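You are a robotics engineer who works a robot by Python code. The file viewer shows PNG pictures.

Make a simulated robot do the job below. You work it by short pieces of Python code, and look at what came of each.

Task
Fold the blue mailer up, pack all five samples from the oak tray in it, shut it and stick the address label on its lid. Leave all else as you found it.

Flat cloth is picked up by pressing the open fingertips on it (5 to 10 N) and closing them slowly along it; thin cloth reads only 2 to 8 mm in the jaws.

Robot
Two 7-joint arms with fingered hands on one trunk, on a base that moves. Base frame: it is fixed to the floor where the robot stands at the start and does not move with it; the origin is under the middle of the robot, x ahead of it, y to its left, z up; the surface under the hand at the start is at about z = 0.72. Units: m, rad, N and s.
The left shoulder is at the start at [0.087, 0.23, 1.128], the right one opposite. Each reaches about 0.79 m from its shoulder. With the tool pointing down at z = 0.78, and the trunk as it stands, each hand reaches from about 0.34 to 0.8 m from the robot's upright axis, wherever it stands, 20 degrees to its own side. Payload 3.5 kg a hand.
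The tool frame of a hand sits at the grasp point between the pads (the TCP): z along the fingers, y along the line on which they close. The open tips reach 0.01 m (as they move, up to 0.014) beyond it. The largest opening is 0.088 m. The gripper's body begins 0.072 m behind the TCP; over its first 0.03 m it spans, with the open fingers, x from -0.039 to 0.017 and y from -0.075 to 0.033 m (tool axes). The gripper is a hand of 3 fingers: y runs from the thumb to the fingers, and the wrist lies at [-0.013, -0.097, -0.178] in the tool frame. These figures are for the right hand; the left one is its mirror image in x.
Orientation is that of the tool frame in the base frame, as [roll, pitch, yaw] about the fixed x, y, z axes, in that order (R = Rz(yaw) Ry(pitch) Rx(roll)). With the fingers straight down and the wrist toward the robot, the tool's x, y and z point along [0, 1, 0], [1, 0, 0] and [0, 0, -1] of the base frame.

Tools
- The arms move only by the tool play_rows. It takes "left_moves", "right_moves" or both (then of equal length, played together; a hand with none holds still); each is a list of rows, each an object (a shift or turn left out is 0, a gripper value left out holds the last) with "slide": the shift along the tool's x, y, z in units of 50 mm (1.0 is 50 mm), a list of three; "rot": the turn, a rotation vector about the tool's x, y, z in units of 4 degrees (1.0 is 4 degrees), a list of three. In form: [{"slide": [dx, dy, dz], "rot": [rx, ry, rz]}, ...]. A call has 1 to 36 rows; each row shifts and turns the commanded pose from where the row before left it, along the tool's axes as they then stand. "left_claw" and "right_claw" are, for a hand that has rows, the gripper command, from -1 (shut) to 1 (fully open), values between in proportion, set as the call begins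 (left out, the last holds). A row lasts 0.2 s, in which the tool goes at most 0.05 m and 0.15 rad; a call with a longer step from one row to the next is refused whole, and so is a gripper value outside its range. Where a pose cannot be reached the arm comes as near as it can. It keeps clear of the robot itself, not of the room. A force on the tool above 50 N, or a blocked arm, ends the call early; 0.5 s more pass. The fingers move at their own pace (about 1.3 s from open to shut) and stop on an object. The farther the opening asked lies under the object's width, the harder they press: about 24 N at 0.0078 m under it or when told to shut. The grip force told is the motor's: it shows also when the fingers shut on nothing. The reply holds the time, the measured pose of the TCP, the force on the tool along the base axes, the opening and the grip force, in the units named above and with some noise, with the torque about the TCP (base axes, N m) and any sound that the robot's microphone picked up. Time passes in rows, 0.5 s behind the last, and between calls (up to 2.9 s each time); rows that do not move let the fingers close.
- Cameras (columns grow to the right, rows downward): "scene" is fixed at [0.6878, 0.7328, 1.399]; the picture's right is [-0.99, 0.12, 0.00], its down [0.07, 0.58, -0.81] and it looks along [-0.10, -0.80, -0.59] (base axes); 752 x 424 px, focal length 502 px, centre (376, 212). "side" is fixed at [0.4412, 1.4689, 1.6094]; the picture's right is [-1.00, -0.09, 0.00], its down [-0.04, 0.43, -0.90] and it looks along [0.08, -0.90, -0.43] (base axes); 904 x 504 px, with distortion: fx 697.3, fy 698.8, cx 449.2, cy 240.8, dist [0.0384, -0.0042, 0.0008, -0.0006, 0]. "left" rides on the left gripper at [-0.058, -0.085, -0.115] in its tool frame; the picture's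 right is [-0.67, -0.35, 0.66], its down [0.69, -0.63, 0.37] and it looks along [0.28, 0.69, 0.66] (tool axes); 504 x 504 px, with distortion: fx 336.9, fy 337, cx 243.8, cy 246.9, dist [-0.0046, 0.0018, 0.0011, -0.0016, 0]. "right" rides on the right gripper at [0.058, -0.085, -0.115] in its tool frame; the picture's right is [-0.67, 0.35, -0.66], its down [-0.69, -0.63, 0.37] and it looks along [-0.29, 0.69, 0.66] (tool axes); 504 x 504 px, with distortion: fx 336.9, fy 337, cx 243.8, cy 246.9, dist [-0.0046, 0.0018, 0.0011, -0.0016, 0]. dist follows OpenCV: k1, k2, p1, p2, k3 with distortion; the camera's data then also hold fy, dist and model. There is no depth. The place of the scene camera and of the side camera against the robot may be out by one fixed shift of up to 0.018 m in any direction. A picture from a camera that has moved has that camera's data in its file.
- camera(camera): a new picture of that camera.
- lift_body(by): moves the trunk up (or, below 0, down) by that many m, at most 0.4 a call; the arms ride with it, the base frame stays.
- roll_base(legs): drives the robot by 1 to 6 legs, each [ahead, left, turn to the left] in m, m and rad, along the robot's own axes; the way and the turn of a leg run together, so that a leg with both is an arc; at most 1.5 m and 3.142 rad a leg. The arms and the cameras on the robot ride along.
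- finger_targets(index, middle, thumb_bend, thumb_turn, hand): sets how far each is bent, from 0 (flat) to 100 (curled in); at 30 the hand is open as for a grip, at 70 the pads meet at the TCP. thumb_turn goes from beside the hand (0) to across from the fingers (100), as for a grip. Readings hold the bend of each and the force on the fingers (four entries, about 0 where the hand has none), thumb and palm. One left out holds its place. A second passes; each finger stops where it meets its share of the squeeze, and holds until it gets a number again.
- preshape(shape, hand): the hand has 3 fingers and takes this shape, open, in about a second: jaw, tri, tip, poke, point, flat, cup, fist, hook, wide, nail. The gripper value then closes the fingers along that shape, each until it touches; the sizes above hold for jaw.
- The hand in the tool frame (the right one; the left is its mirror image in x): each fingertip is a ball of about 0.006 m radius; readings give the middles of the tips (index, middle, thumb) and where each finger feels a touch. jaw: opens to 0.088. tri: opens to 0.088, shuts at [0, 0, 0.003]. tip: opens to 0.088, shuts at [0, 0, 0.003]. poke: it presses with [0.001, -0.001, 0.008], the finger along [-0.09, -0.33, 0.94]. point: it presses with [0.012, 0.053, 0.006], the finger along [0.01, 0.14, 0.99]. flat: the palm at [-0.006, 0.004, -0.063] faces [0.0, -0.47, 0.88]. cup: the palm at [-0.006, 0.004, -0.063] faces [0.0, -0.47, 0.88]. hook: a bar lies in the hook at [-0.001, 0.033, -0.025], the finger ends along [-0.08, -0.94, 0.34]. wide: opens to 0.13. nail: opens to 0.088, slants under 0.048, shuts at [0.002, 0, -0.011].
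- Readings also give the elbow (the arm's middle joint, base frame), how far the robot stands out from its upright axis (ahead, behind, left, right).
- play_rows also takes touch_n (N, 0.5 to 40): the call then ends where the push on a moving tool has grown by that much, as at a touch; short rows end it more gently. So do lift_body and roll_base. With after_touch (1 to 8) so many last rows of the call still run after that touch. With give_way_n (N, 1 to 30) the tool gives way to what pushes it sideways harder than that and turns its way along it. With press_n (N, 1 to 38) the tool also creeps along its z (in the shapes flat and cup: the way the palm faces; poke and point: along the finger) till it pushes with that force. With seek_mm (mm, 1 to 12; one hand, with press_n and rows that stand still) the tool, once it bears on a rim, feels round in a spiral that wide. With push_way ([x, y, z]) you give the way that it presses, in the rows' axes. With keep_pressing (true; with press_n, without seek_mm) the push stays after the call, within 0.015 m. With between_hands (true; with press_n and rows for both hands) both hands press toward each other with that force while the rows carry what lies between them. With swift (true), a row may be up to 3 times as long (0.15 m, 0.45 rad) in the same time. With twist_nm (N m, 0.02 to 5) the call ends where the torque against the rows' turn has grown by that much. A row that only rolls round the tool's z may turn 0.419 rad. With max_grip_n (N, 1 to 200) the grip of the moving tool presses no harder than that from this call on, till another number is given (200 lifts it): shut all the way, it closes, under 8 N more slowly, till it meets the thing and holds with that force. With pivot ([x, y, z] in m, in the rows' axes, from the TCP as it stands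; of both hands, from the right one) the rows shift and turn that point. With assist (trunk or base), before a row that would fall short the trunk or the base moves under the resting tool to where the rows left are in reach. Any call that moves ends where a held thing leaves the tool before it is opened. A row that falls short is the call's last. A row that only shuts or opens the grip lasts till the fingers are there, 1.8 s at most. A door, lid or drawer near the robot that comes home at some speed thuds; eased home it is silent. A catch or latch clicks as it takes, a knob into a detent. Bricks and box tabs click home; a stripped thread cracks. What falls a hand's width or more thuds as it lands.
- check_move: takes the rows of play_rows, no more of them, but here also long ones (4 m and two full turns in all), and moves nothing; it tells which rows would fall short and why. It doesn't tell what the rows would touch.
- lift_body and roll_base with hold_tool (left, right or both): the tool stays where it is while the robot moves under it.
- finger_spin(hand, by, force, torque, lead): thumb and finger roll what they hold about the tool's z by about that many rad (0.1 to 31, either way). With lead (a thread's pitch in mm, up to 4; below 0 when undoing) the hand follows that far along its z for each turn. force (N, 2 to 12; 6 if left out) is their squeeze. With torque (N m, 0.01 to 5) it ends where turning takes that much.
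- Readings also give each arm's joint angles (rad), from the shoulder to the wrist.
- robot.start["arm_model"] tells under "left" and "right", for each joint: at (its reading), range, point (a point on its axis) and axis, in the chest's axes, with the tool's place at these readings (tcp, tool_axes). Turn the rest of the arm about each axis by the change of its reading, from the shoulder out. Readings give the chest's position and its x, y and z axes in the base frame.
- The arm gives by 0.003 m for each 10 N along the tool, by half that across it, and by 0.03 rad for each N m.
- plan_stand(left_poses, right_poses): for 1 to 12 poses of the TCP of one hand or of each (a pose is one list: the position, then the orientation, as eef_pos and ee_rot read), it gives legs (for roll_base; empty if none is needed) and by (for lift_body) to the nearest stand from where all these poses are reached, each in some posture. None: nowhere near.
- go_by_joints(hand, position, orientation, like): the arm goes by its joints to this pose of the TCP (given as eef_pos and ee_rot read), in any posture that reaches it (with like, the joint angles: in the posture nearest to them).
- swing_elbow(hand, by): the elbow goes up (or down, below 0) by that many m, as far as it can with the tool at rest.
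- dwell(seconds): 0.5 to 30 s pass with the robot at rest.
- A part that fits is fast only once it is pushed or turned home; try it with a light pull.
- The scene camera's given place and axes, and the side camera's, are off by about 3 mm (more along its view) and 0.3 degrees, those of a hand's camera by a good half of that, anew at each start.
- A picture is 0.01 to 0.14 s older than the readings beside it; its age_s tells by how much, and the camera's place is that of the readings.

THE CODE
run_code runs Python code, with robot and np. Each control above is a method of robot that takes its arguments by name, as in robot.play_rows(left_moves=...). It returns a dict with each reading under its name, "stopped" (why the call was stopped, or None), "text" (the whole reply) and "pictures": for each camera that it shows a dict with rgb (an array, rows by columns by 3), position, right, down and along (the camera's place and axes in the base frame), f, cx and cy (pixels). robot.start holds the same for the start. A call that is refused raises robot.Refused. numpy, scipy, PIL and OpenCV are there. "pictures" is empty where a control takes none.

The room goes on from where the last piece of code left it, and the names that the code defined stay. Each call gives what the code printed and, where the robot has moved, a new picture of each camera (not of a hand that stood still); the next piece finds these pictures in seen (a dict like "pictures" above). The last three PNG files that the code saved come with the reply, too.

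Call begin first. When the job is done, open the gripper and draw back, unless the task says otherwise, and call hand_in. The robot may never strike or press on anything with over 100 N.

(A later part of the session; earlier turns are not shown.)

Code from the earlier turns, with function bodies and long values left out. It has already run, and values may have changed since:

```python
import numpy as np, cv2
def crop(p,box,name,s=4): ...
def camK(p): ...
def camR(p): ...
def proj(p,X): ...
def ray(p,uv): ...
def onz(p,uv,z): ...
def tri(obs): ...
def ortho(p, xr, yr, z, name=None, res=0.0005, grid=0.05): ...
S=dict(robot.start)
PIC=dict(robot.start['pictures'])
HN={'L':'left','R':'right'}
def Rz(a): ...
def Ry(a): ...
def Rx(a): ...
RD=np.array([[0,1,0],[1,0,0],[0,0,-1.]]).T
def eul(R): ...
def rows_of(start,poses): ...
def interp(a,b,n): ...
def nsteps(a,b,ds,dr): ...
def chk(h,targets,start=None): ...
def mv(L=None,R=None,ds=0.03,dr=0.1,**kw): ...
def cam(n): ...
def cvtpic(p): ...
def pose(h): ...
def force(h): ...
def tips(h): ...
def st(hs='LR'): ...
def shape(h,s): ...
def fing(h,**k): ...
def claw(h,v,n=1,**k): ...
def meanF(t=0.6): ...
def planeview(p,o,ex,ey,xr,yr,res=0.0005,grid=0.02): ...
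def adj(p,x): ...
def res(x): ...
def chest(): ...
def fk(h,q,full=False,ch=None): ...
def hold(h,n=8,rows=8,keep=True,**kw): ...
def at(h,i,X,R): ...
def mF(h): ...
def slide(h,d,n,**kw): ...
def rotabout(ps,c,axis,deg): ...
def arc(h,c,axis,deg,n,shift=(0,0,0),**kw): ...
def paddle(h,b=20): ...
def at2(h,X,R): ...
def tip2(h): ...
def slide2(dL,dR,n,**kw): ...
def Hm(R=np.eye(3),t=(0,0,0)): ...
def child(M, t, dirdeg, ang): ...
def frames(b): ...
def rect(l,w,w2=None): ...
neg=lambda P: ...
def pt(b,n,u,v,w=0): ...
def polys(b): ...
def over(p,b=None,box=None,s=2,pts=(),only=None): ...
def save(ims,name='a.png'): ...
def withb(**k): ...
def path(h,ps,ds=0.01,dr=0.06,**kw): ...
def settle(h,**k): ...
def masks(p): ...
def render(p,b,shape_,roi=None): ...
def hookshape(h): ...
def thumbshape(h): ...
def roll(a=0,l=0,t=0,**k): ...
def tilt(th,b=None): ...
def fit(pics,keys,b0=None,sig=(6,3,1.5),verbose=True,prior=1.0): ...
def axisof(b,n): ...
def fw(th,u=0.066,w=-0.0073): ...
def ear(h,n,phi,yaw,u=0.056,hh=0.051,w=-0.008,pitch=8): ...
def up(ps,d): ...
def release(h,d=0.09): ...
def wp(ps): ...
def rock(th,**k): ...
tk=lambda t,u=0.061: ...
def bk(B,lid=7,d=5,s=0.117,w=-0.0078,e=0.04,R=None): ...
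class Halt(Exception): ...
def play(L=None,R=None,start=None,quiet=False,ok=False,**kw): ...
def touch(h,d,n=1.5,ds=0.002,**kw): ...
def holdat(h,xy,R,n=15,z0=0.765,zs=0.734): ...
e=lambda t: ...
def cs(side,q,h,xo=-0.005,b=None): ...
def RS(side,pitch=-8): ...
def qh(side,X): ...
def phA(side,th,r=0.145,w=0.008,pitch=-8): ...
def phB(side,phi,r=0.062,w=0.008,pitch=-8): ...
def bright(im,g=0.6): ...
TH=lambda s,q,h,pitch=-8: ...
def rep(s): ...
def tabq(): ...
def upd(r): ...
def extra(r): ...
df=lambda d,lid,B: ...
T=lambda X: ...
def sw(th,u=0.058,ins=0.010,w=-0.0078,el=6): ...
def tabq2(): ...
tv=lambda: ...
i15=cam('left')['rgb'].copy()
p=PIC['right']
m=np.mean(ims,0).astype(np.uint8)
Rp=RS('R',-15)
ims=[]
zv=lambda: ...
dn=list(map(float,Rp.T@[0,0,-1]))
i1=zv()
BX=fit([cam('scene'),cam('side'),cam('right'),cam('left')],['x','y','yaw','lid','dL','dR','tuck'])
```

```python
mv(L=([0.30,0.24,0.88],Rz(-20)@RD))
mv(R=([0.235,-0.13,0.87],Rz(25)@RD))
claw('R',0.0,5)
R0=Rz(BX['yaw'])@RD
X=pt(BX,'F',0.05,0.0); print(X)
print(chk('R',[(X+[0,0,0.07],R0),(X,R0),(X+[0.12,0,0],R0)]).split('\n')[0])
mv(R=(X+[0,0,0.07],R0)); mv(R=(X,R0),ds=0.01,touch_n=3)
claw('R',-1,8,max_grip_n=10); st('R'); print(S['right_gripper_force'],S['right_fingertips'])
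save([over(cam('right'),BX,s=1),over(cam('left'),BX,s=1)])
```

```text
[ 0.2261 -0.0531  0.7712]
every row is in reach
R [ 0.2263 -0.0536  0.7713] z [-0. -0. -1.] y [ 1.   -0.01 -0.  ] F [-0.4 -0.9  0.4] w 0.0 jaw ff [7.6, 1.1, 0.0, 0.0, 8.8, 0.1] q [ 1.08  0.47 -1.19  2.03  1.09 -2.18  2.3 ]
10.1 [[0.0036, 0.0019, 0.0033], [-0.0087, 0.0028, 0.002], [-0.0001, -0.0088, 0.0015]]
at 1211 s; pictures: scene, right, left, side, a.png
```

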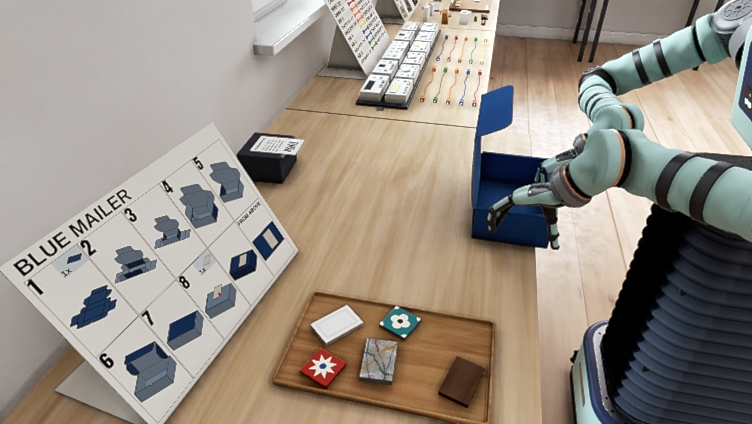

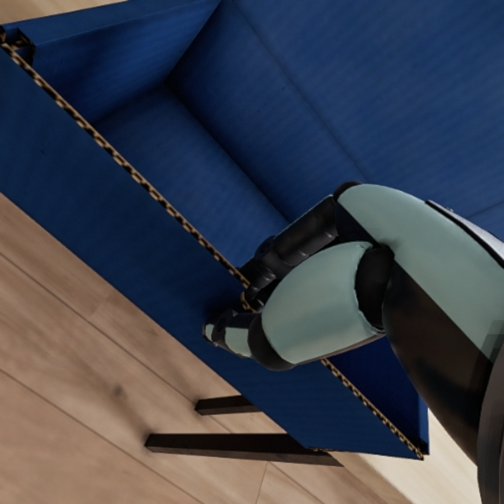

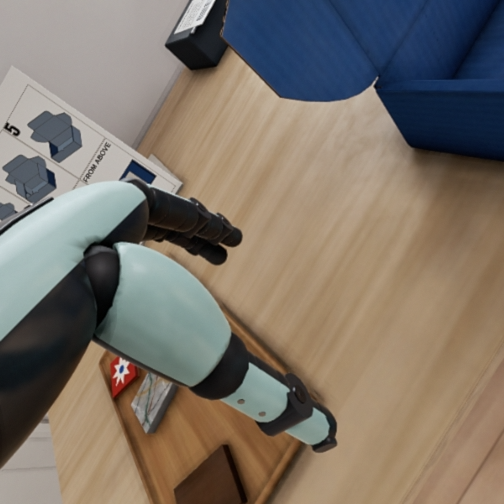

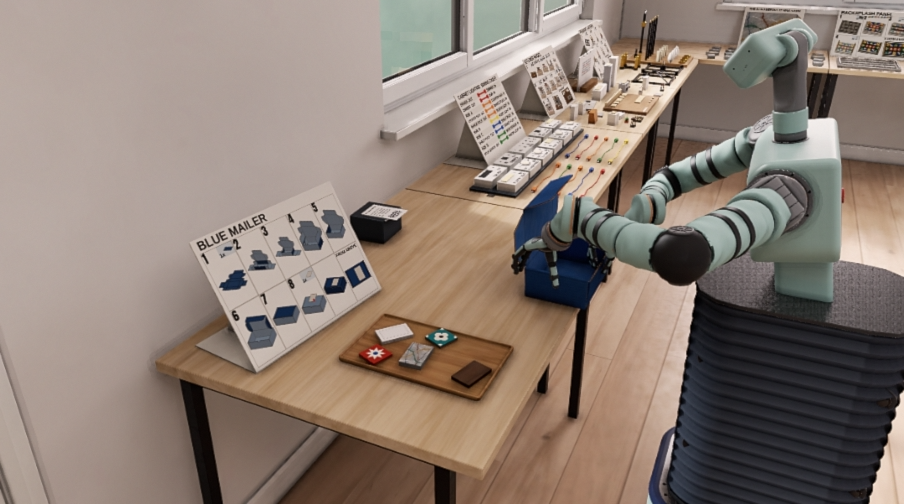

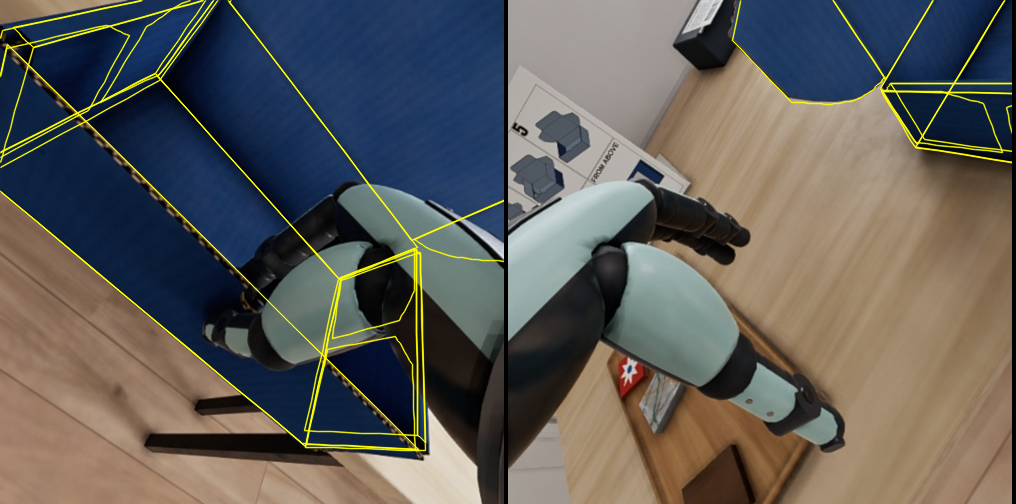

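```python
slide('R',[0.11,0.0,0],26); st('R')
claw('R',0.0,5,max_grip_n=200); slide('R',[0,0,0.07],7)
claw('R',1,5)
mv(R=([0.30,-0.22,0.89],Rz(35)@RD))
BX['x']+=0.11
BX=fit([cam('scene'),cam('side'),cam('left'),cam('right')],['x','y','yaw','lid'])
p=PIC['scene']
ortho(p,(0.28,0.70),(0.25,0.58),0.735,'a.png',res=0.0004)
save([over(p,None,(260,280,510,424),5)],'b.png')
```

```text
R [ 0.3342 -0.0523  0.7708] z [-0. -0. -1.] y [ 1.   -0.01 -0.  ] F [ 0.1 -0.7  0.3] w 0.0 jaw ff [7.0, 2.2, 0.1, 0.0, 9.7, 0.0] q [ 1.2   0.46 -1.12  1.66  1.   -1.78  1.91]
fit 1124 {'x': 0.4126, 'y': -0.0463, 'yaw': 4.4, 'lid': -0.6}
at 1229 s; pictures: scene, right, side, a.png, b.png
```

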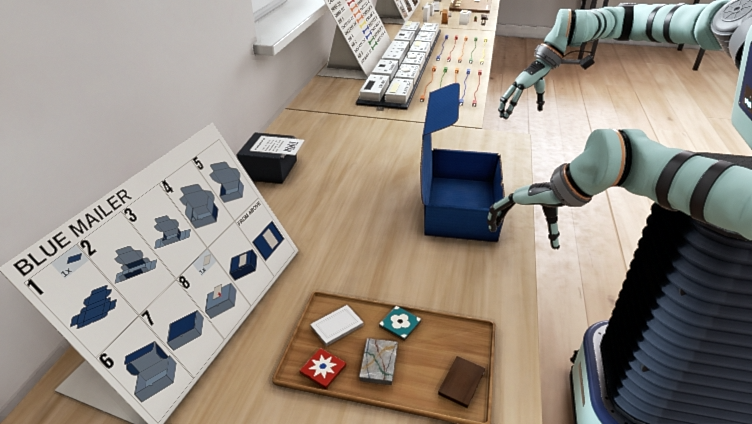

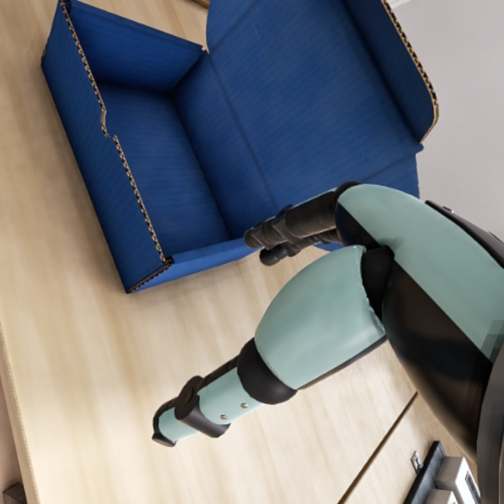

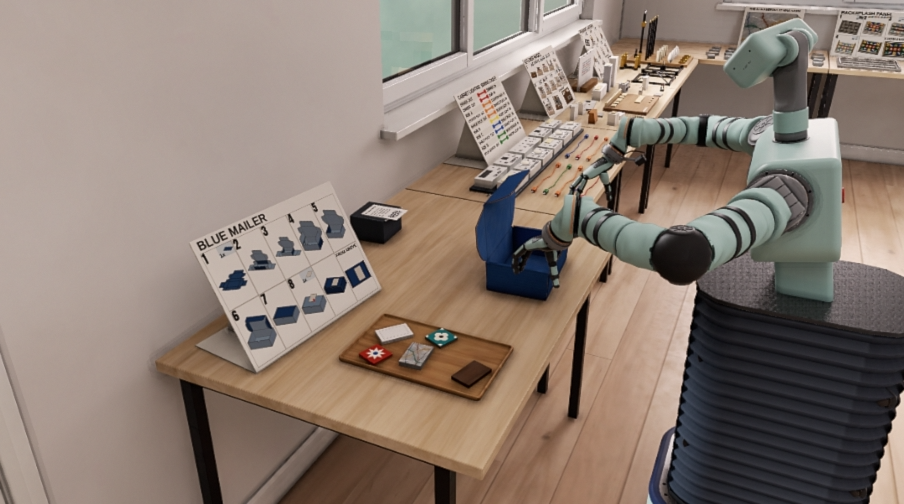

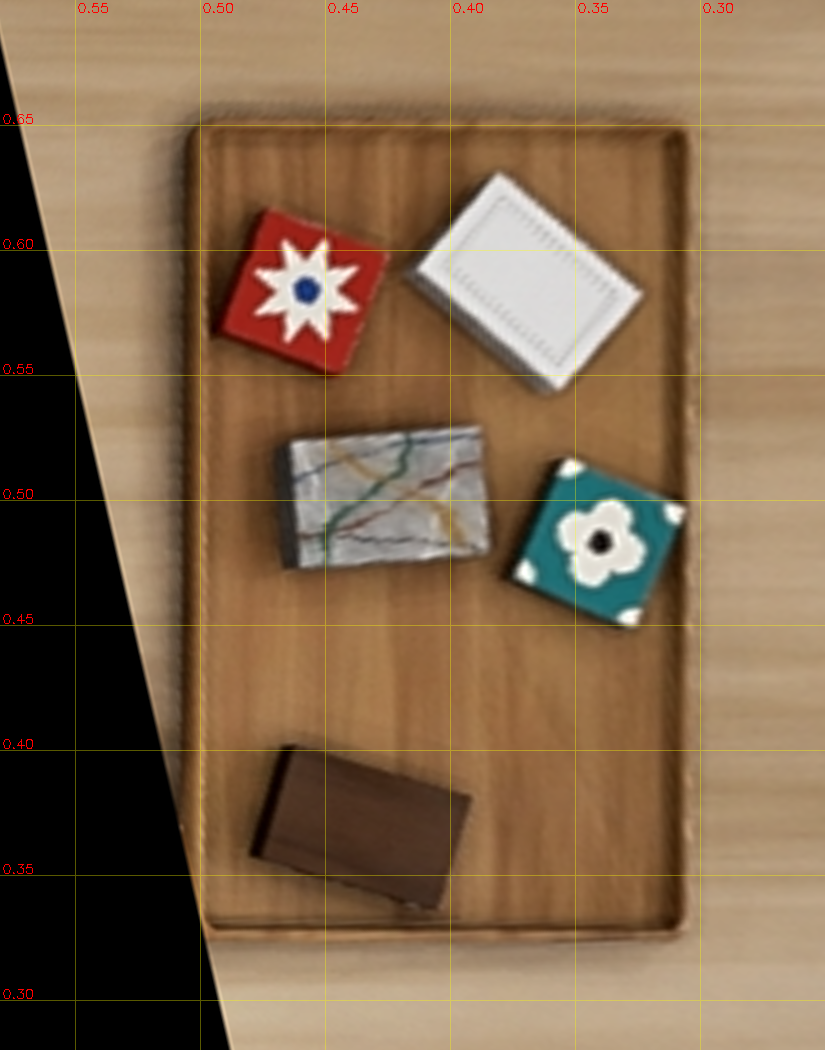

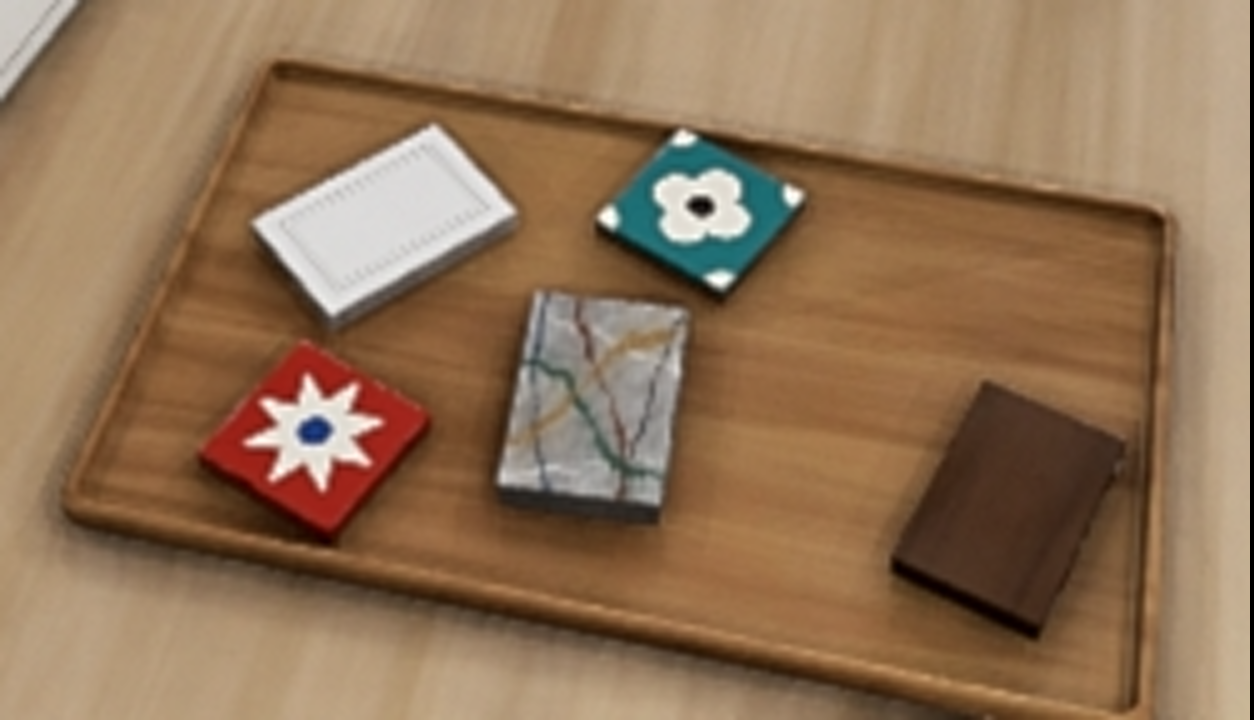

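```python
print(S['robot x, y, heading'],S.get('robot stands out'),[ (j['range']) for j in robot.start['arm_model']['left']['joints']] if 'joints' in robot.start['arm_model']['left'] else robot.start['arm_model']['left'].keys())
mv(R=([0.22,-0.42,0.87],Rz(0)@RD),L=([0.28,0.27,0.88],Rz(-5)@RD))
roll(0.11,0.10)
G={'red':([0.584,0.458],-22),'white':([0.5875,0.3685],-42),'marble':([0.501,0.4245],4),'teal':([0.483,0.340],-22),'brown':([0.3685,0.434],-16)}
for k,(c,a) in G.items():
    print(k,chk('L',[(np.r_[c,0.80],Rz(a)@RD),(np.r_[c,0.73],Rz(a)@RD)]).split('\n')[0])
for (u,v) in [(0.034,-0.06),(0.034,0.06),(-0.02,0)]:
    X=pt(BX,'base',u,v,0.008); R0=Rz(BX['yaw'])@RD
    print(u,v,chk('L',[(X+[-0.03,0,0.1],R0),(X,R0)]).split('\n')[0])
```

```text
[-0.2117, 0.0203, -0.342] None dict_keys(['at', 'range', 'point', 'axis', 'slides', 'tcp', 'tool_axes'])
robot [-0.0957  0.0507] -0.4
red every row is in reach
white every row is in reach
marble every row is in reach
teal every row is in reach
brown every row is in reach
0.034 -0.06 every row is in reach
0.034 0.06 every row is in reach
-0.02 0 every row is in reach
at 1233 s; pictures: scene, right, left, side
```

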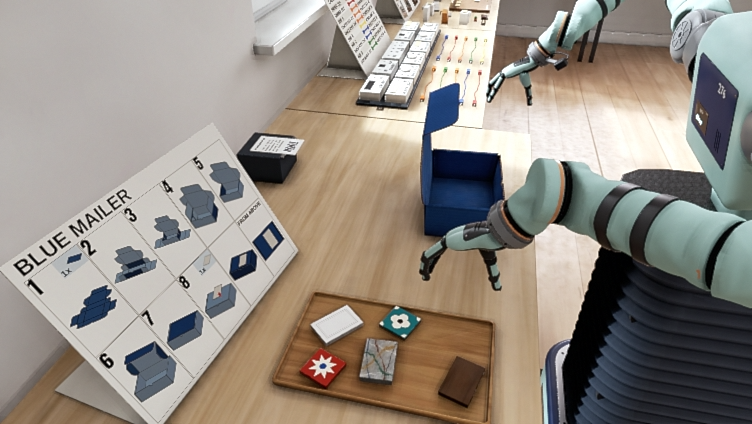

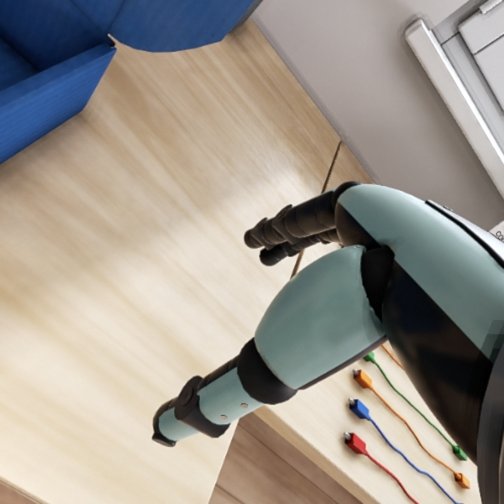

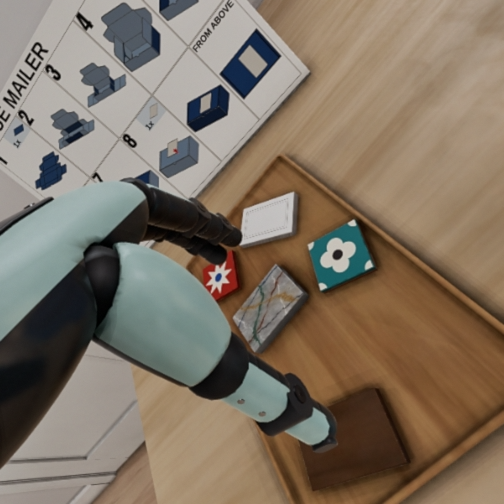

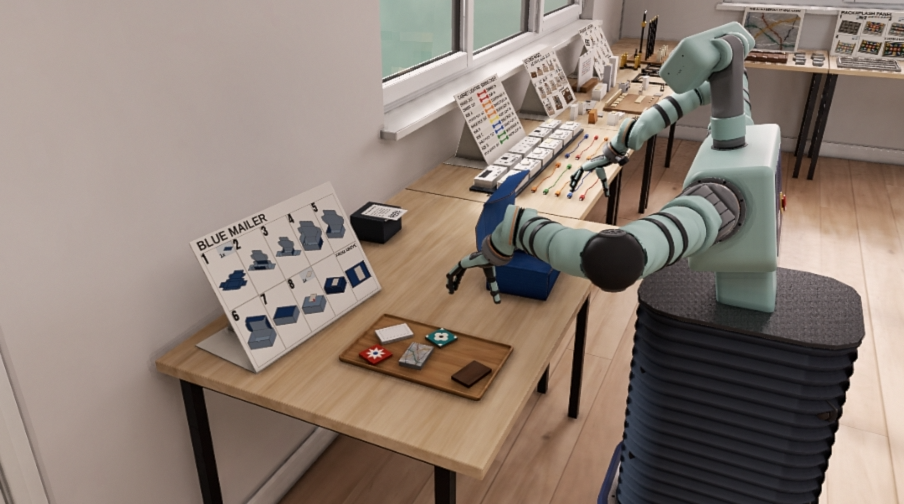

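```python
V0=PIC['left']; VS=p
mv(L=([0.47,0.49,0.80],Rz(0)@RD)); meanF(0.5); V1=cam('left')
mv(L=([0.33,0.50,0.80],Rz(0)@RD)); meanF(0.5); V2=cam('left')
save([over(V1,None,s=2.2)],'a.png'); save([over(V2,None,s=2.2)],'b.png')
```

```text
at 1237 s; pictures: scene, left, side, a.png, b.png
```

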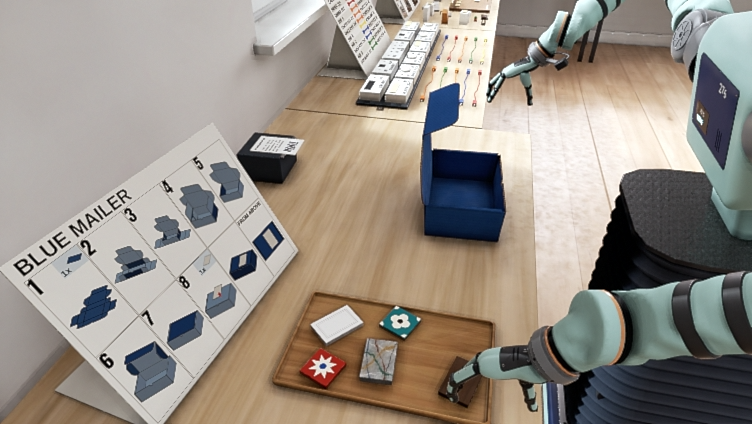

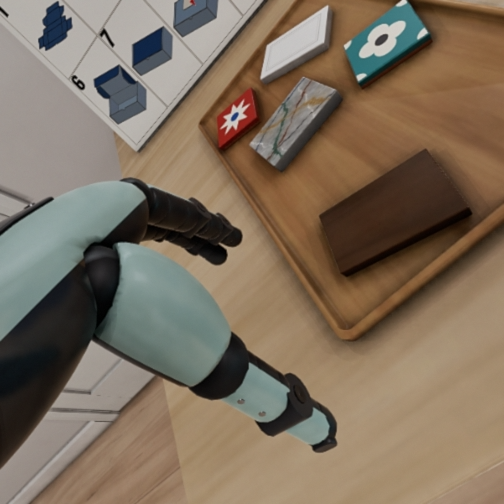

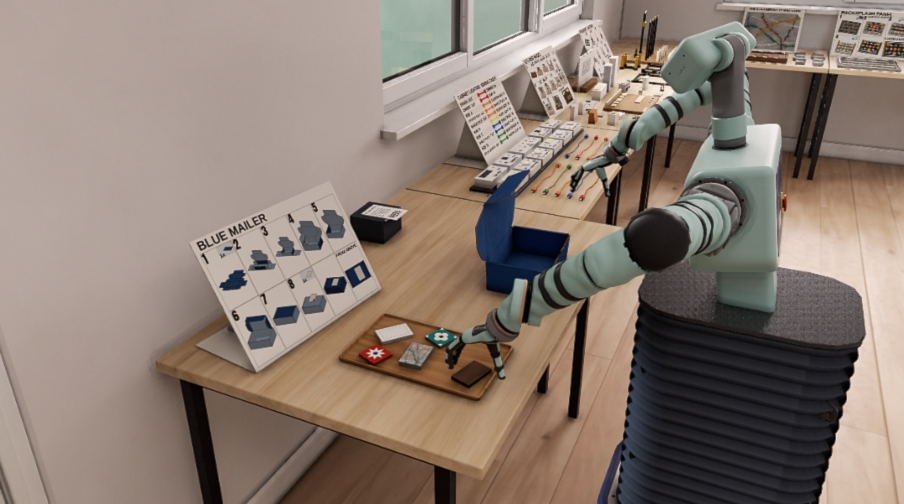

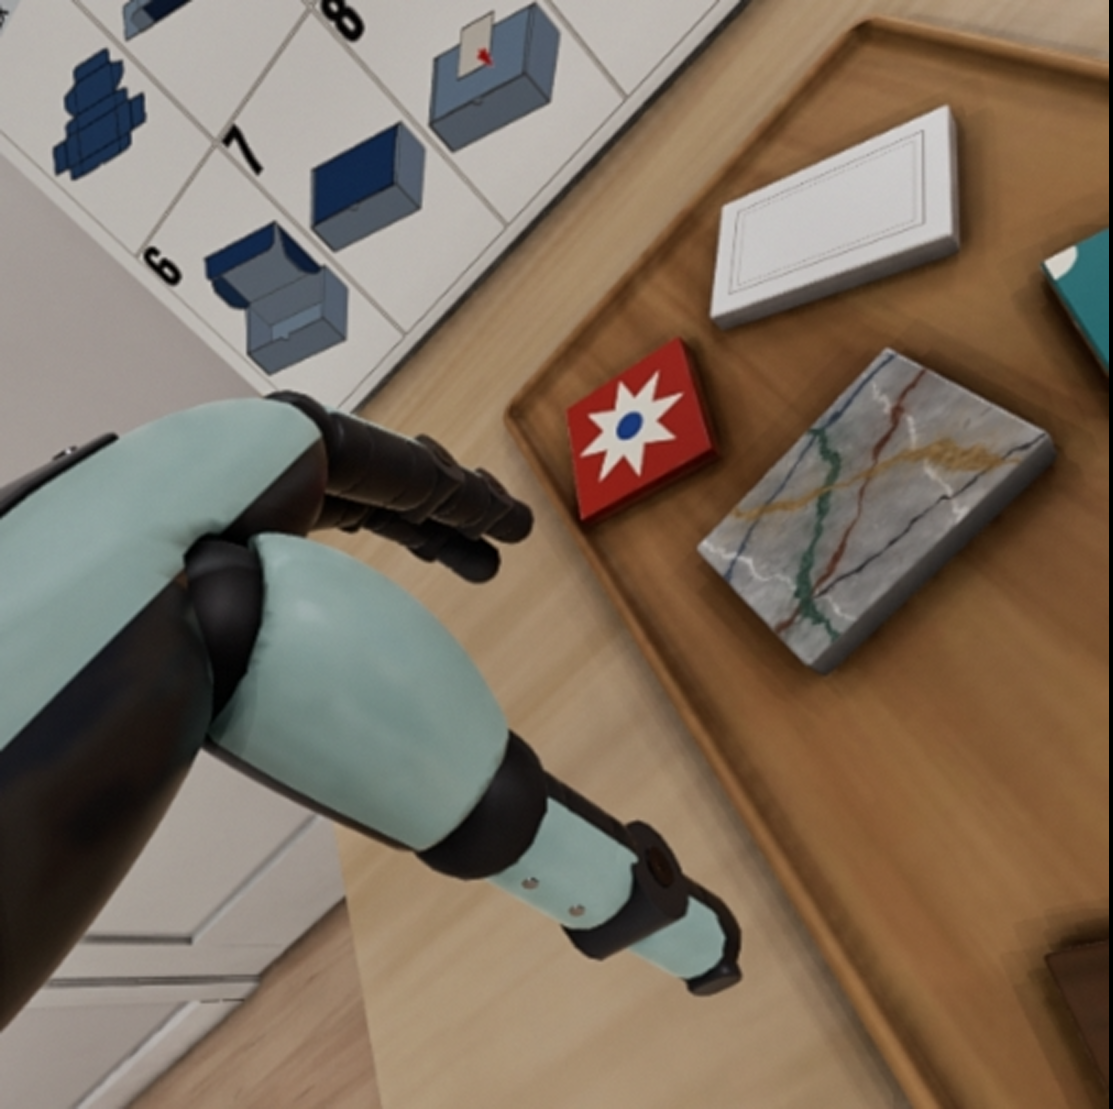

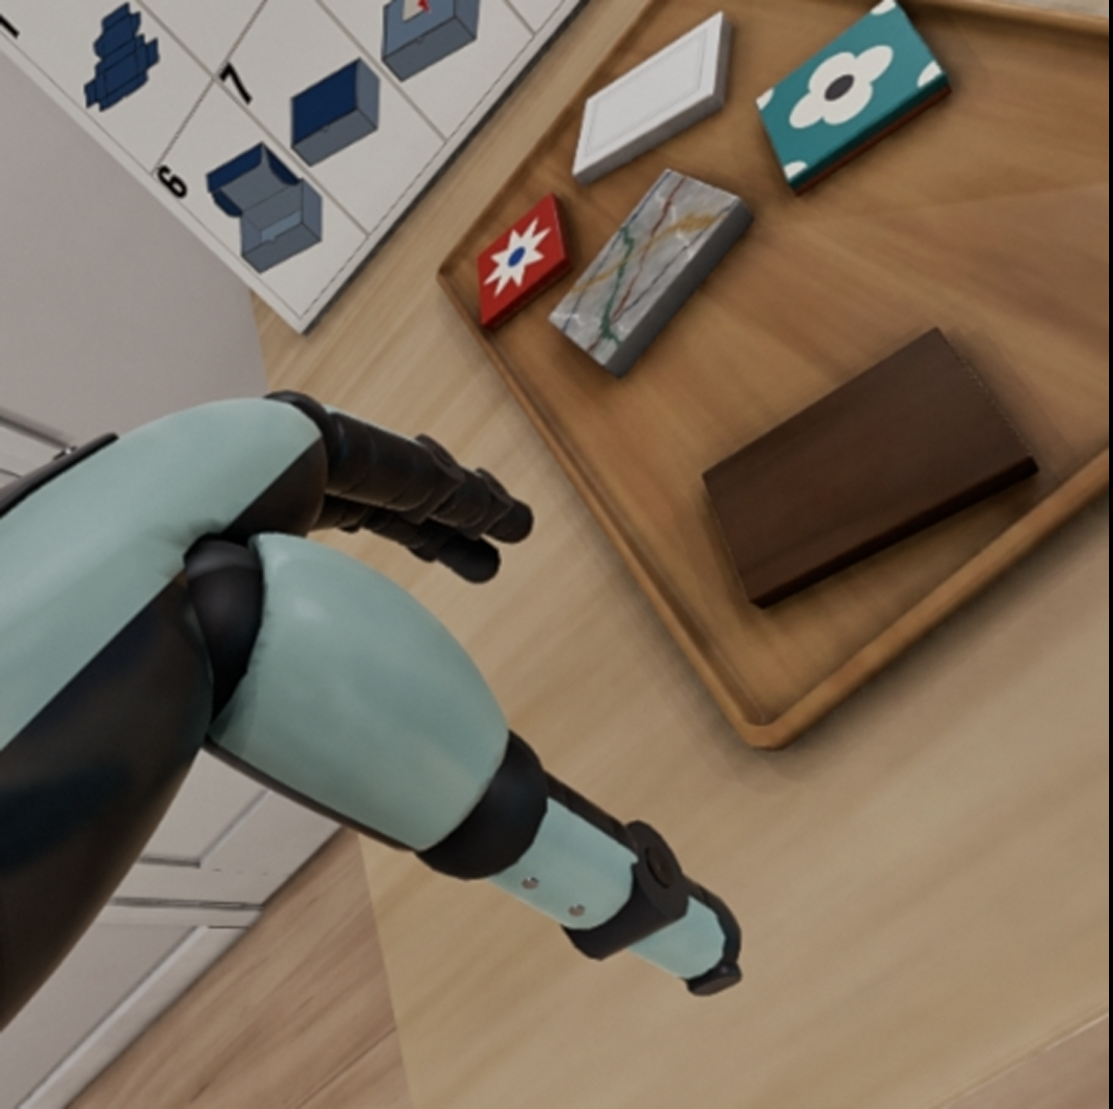

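```python
from scipy.optimize import least_squares
SG={'FL':(1,1),'FR':(1,-1),'NR':(-1,-1),'NL':(-1,1)}
def cub(x,c):
    cx,cy,yaw,a,bb,zt,zb=x; s=SG[c[:2]]; return np.r_[np.array([cx,cy])+Rz(yaw)[:2,:2]@[s[0]*a/2,s[1]*bb/2], zb if c.endswith('b') else zt]
u1=lambda u,v:((u+.5)/2.2-.5,(v+.5)/2.2-.5); us=lambda u,v:((u+.5)/5-.5+260,(v+.5)/5-.5+280)
O={'white':[(V1,u1,dict(FL=(724,205),FR=(947,106),NR=(951,236),NL=(711,316),NRb=(959,249),NLb=(720,329))),(V2,u1,dict(FL=(586,100),FR=(722,12),NR=(717,91),NL=(573,172),NRb=(724,105))),(VS,us,dict(FL=(251,223),FR=(436,123),NR=(518,211),NL=(333,315)))],
'red':[(V1,u1,dict(FL=(567,408),FR=(680,338),NR=(712,447),NL=(579,517),NRb=(719,457))),(V2,u1,dict(FL=(478,257),FR=(553,193),NR=(565,254),NL=(480,321))),(VS,us,dict(FL=(200,453),FR=(305,341),NR=(431,416),NL=(329,532)))],
'marble':[(V1,u1,dict(FL=(698,547),FR=(889,348),NR=(1047,434),NL=(812,663),NRb=(1056,452),NLb=(822,674))),(V2,u1,dict(FL=(550,318),FR=(667,169),NR=(742,198),NL=(608,364),NRb=(753,217),NLb=(619,378))),(VS,us,dict(FL=(498,487),FR=(534,291),NR=(690,309),NL=(659,505),NLb=(657,521),FLb=(497,504)))],
'teal':[(V2,u1,dict(FL=(756,100),FR=(890,-2),NR=(945,74),NL=(791,184),NRb=(951,89),NLb=(797,195))),(VS,us,dict(FL=(597,216),FR=(681,128),NR=(806,193),NL=(722,290)))],
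'brown':[(V2,u1,dict(FL=(703,474),FR=(936,327),NR=(1031,455),NL=(755,600),NRb=(1039,469),NLb=(762,608))),(VS,us,dict(FL=(892,559),FR=(985,380),NR=(1126,440),NL=(1039,625),NLb=(1036,638)))]}
SM={}
for k,obs in O.items():
    f=lambda x:np.concatenate([proj(P,cub(x,c))[0]-np.array(u(*uv)) for P,u,d in obs for c,uv in d.items()])
    r=least_squares(f,[*G[k][0],G[k][1],0.05,0.06,0.735,0.725],x_scale=[.001,.001,1,.001,.001,.001,.001]); SM[k]=r.x
    print(k,np.round(r.x,4),'thick',round(r.x[5]-r.x[6],4),'rms',np.round(np.sqrt(np.mean(r.fun**2)),2))
print('tray near-left rim corner',tri([(V2,u1(765,735)),(VS,us(1145,715))]) if False else '')
for z in (0.73,0.735): print(z,onz(V2,[u1(765,724),u1(1100,455),u1(560,430)],z))
```

```text
white [  0.5874   0.3683 -40.4654   0.0497   0.0751   0.7359   0.7288] thick 0.0071 rms 0.86
red [  0.5828   0.4581 -21.5887   0.0507   0.052    0.7362   0.7296] thick 0.0066 rms 0.85
marble [0.5007 0.4259 4.6742 0.05   0.0749 0.738  0.7289] thick 0.0091 rms 0.79
teal [  0.4831   0.339  -22.9018   0.0529   0.0514   0.7353   0.7295] thick 0.0057 rms 0.41
brown [  0.3698   0.4314 -16.1291   0.0476   0.0747   0.7335   0.7268] thick 0.0067 rms 0.55
tray near-left rim corner 
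0.73 [[0.3294 0.4922 0.73  ]
 [0.328  0.3932 0.73  ]
 [0.4765 0.4913 0.73  ]]
0.735 [[0.3271 0.4909 0.735 ]
 [0.3258 0.3946 0.735 ]
 [0.4702 0.49   0.735 ]]
at 1237 s; pictures: none, as the robot has not moved
```

```python
def level(h,yaw):
    "orientation with the three tips level"
    t=np.array(S[HN[h]+'_fingertips']); n=np.cross(t[1]-t[0],t[2]-t[0]); n/=np.linalg.norm(n); n*=np.sign(n[2])
    R=Rz(yaw)@RD; nw=R@n
    pitch=np.degrees(np.arctan2(n[1],n[2])); rl=np.degrees(np.arctan2(n[0],n[2]))
    return pitch,rl
def mid(h):
    t=np.array(S[HN[h]+'_fingertips']); return (t[:2].mean(0)+t[2])/2
mv(L=([0.45,0.43,0.80],Rz(4)@RD))
for w in (0.052,0.062):
    claw('L',2*w/0.088-1,6); meanF(0.6); print(w,S['left_grip_width'],S['left_fingertips'],level('L',0))
print(polys(BX)['tuck'].round(3).tolist())
```

```text
0.052 0.0522 [[-0.0052, 0.0326, 0.0029], [0.0088, 0.0317, 0.0032], [0.0005, -0.0333, 0.0027]] (np.float64(-0.28164614022683554), np.float64(-1.2456763680257241))
0.062 0.0613 [[-0.0047, 0.037, 0.0029], [0.0089, 0.0369, 0.0026], [-0.0003, -0.037, 0.0032]] (np.float64(0.30756117301950736), np.float64(1.2659329507326949))
[[0.511, -0.145, 0.948], [0.462, -0.149, 0.97], [0.451, -0.145, 0.975], [0.446, -0.134, 0.977], [0.432, 0.045, 0.977], [0.436, 0.057, 0.975], [0.445, 0.062, 0.97], [0.495, 0.066, 0.948]]
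at 1244 s; pictures: scene, left, side
```

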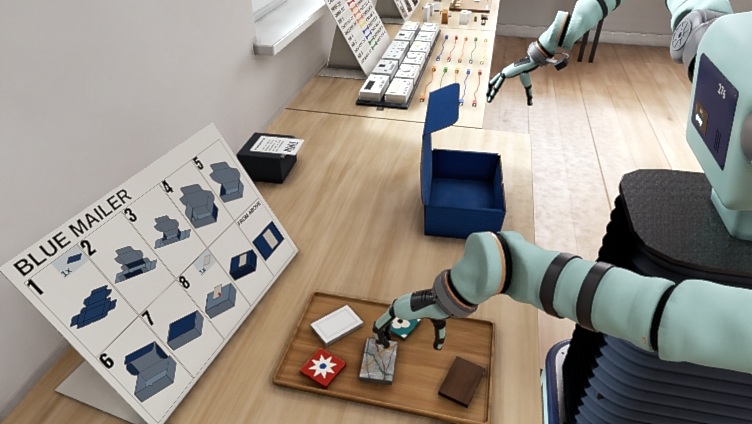

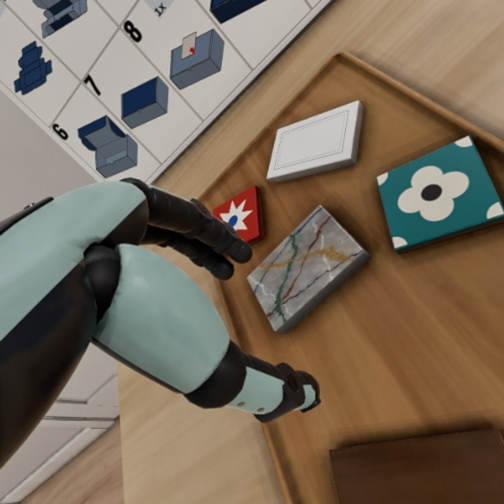

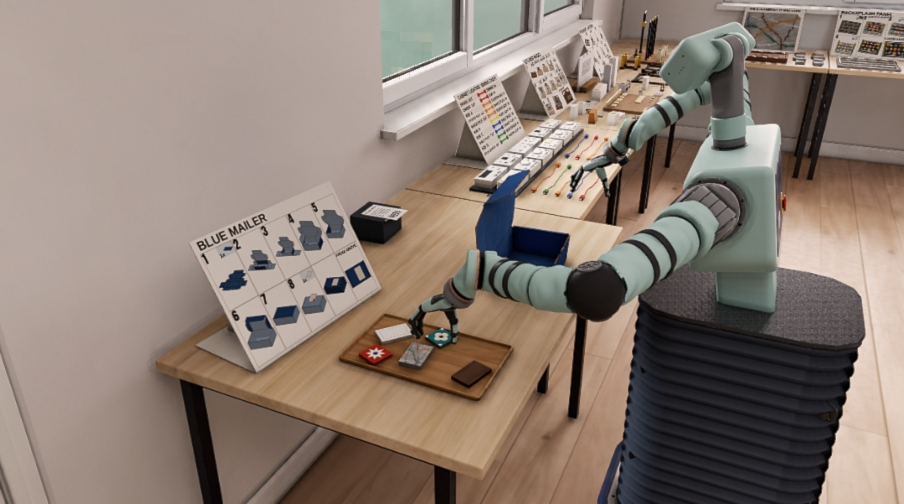

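```python
def drawcub(P,xs,s=1.5,pts=()):
    im=over(P,None,s=s,pts=pts)
    for x in xs:
        Q=np.array([cub(x,c) for c in ('FL','FR','NR','NL','FL')]); u=np.round((proj(P,Q)+.5)*s-.5).astype(np.int32)
        cv2.polylines(im,[u],False,(255,255,0),1,cv2.LINE_AA)
    return im
def gpose(k,z,da=0,db=0):
    x=SM[k]; R=Rz(x[2])@RD; c=x[:2]+Rz(x[2])[:2,:2]@[da,db]
    return (np.r_[c,z]-R@np.array([0.001,0,0]),R)
def down(k,**kw):
    mv(L=gpose(k,0.775,**kw),ds=0.02); mv(L=gpose(k,0.751,**kw),ds=0.006,touch_n=3)
    i=drawcub(cam('left'),[SM[k]])
    touch('L',[0,0,-0.017],n=2,ds=0.002); meanF(0.5); st('L'); print('tips z',tips('L')[:,2])
    return i
i1=down('marble')
save([i1,drawcub(cam('left'),[SM['marble']])])
```

```text
L [0.5006 0.4251 0.736 ] z [ 0. -0. -1.] y [1.   0.08 0.  ] F [ 0.4 -0.1  0.2] w 0.0613 jaw ff [0.0, 0.1, 0.0, 0.0, 0.0, 0.0] q [ 0.84  1.18 -0.88  1.51  1.07 -0.9   1.04]
tips z [0.7333 0.7335 0.733 ]
at 1249 s; pictures: scene, left, side, a.png
```

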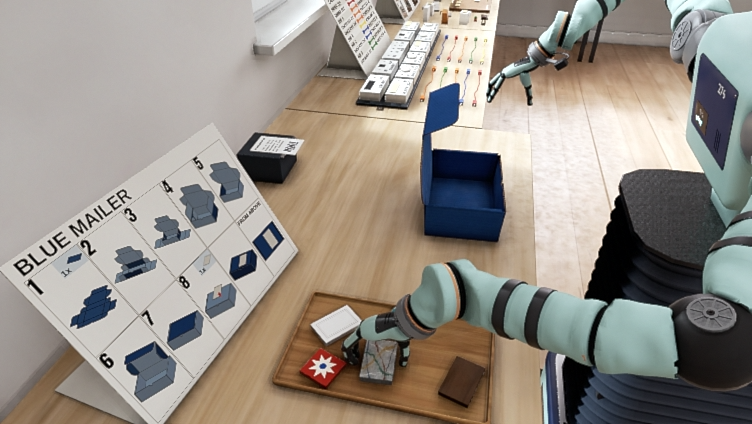

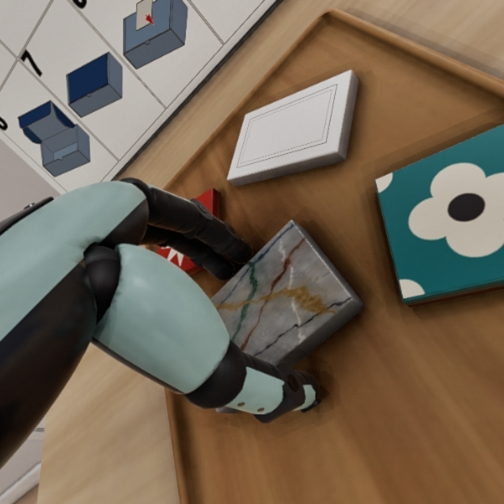

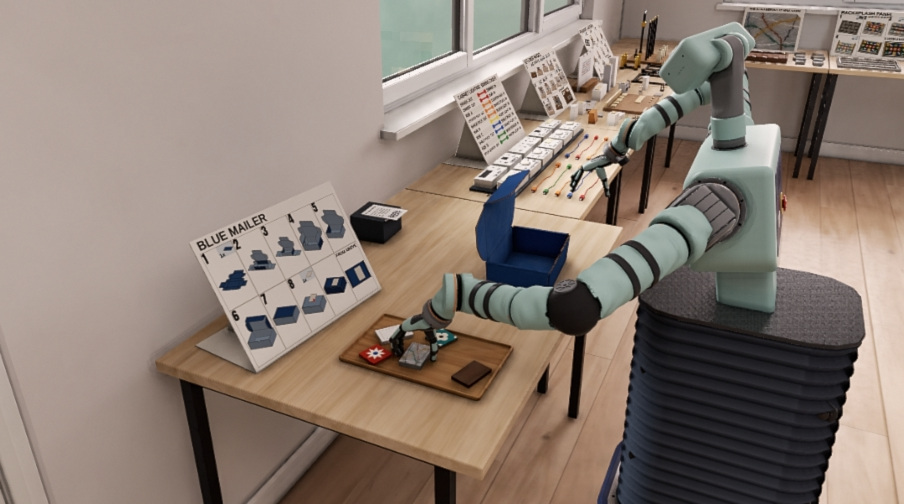

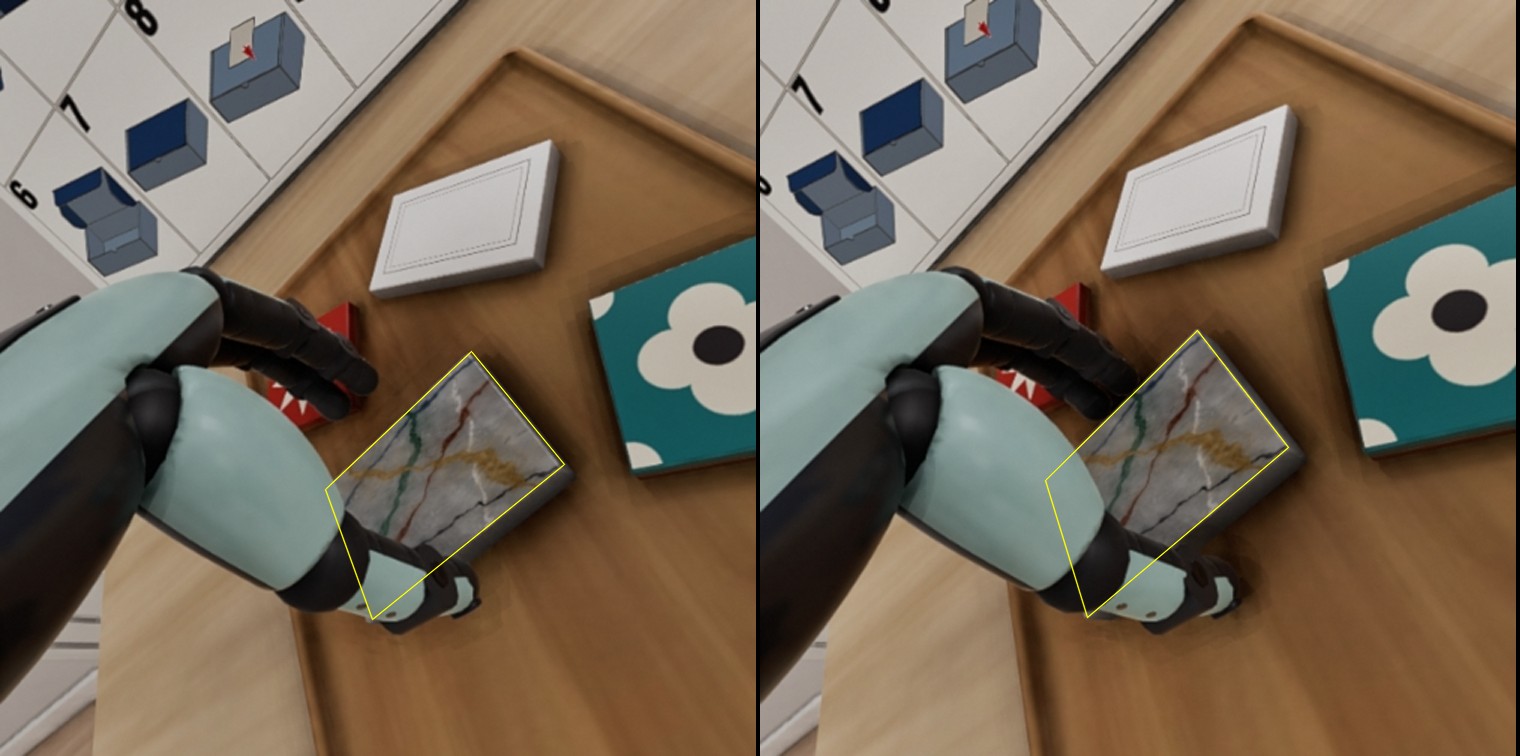

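```python
touch('L',[0,0,-0.006],n=1.5,ds=0.001); meanF(0.5); st('L'); print('tips z',tips('L')[:,2])
claw('L',-1,6,max_grip_n=10); st('L'); print(S['left_gripper_force'],S['left_fingertips'])
slide('L',[0,0,0.03],8); meanF(0.6); st('L'); print(mF('L'))
save([over(cam('left'),None,s=1.5)])
```

```text
>> stopped in row 4 (left hand): touch
L [0.501  0.4248 0.7377] z [ 0.01 -0.   -1.  ] y [1.   0.08 0.01] F [ 0.9 -0.6  2.3] w 0.062 jaw ff [0.0, 2.5, 0.0, 0.1, 0.0, 0.0] q [ 0.84  1.18 -0.88  1.5   1.07 -0.9   1.04]
tips z [0.735  0.7337 0.7346]
L [0.5013 0.4258 0.7359] z [ 0.01 -0.01 -1.  ] y [1.   0.08 0.01] F [-1.6  0.4  2.5] w 0.0443 jaw ff [7.0, 3.2, 0.0, 0.0, 10.1, 0.0] q [ 0.84  1.18 -0.89  1.5   1.07 -0.9   1.04]
10.5 [[-0.0053, 0.0263, 0.0034], [0.0093, 0.0284, 0.0031], [-0.0003, -0.0293, 0.0021]]
L [0.5009 0.426  0.7646] z [ 0.   -0.01 -1.  ] y [1.   0.08 0.  ] F [-0.6 -0.5 -1.4] w 0.0442 jaw ff [6.4, 3.1, 0.0, 0.1, 9.4, 0.0] q [ 0.86  1.23 -0.87  1.56  1.14 -0.96  1.05]
[-0.126  -0.5974 -1.06  ]
at 1255 s; pictures: scene, left, side, a.png
```

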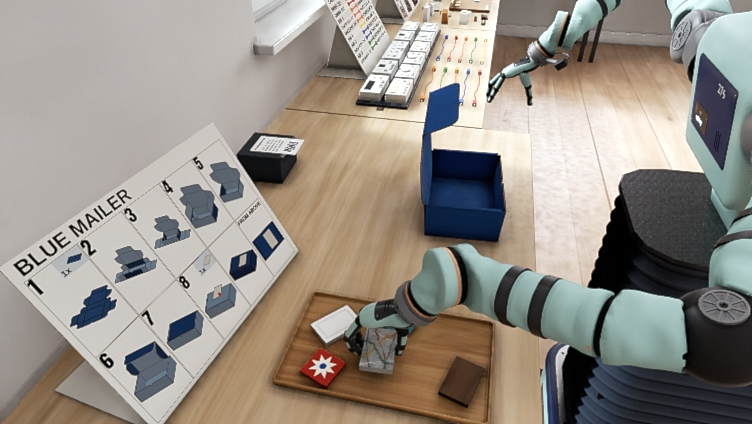

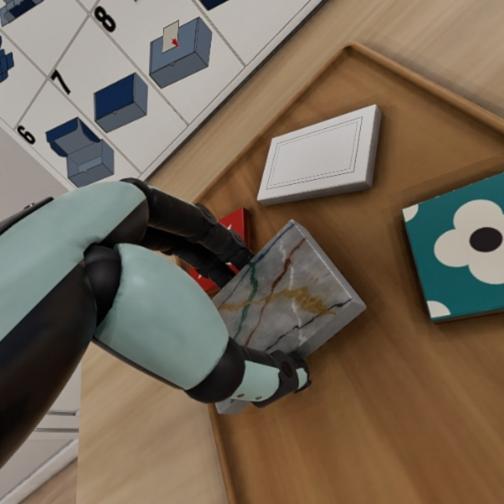

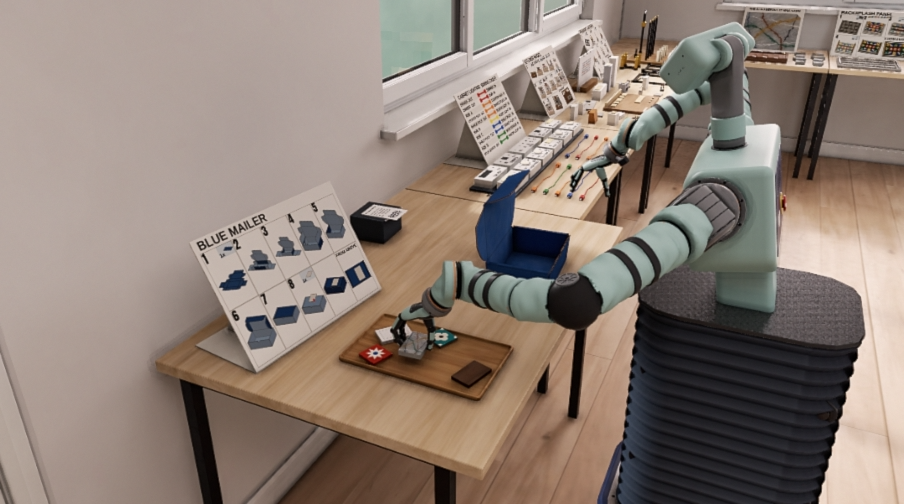

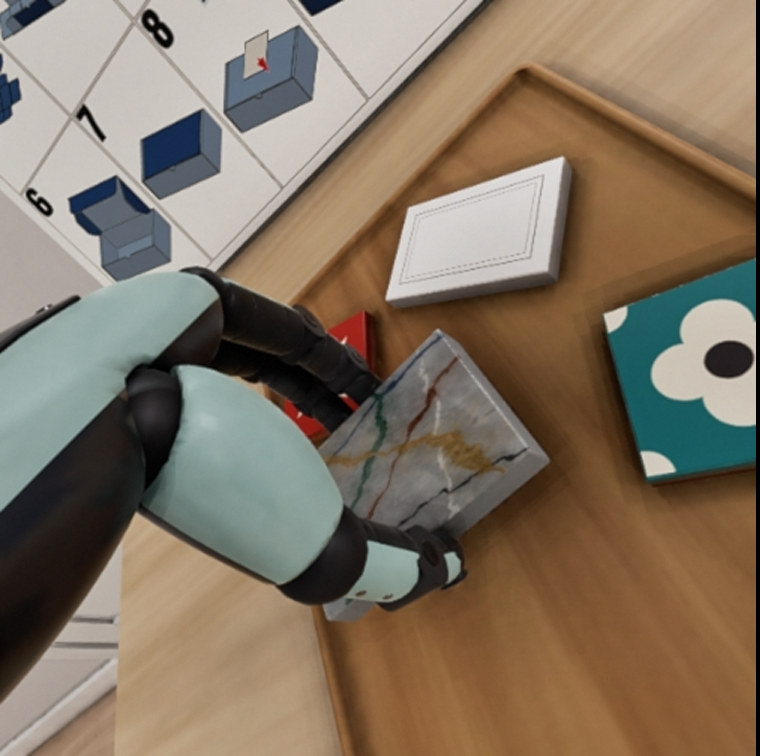

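```python
def bp(u,v,h,dy=0):
    R=Rz(BX['yaw']+dy)@RD; X=pt(BX,'base',u,v); X[2]=0.72+h; return (X-R@np.array([0.001,0,0]),R)
def carry(u,v,h0,dy=0):
    p,R=pose('L')
    w=[(np.r_[p[:2],0.80],R),(np.array([0.40,0.24,0.828]),Rz(BX['yaw']+dy)@RD),bp(-0.022,v,0.108,dy)]
    path('L',w,ds=0.015,dr=0.06)
    path('L',[bp(-0.018,v,0.06,dy),bp(u,v,h0+0.018,dy),bp(u,v,h0+0.006,dy)],ds=0.006,touch_n=3)
    r=touch('L',[0,0,-0.012],n=1.8,ds=0.001); meanF(0.5); st('L'); return r
def letgo(u,v,w=0.058,dy=0):
    claw('L',2*w/0.088-1,5); st('L')
    slide('L',[0,0,0.02],5); i=cam('left')['rgb']
    path('L',[bp(-0.012,v,0.06,dy),bp(-0.02,v,0.108,dy)],ds=0.01,touch_n=4); return i
carry(0.033,-0.055,0.012)
save([bright(cam('left')['rgb']),bright(cam('right')['rgb'])])
```

```text
>> stopped in row 8 (left hand): touch
L [ 0.4506 -0.0973  0.734 ] z [ 0.  0. -1.] y [1.   0.07 0.  ] F [ 0.7 -0.2  0.6] w 0.0438 jaw ff [6.2, 3.3, 0.1, 0.0, 9.5, 0.0] q [ 1.48 -0.02 -1.42  0.98  1.05 -1.52  2.03]
at 1273 s; pictures: scene, left, side, a.png
```

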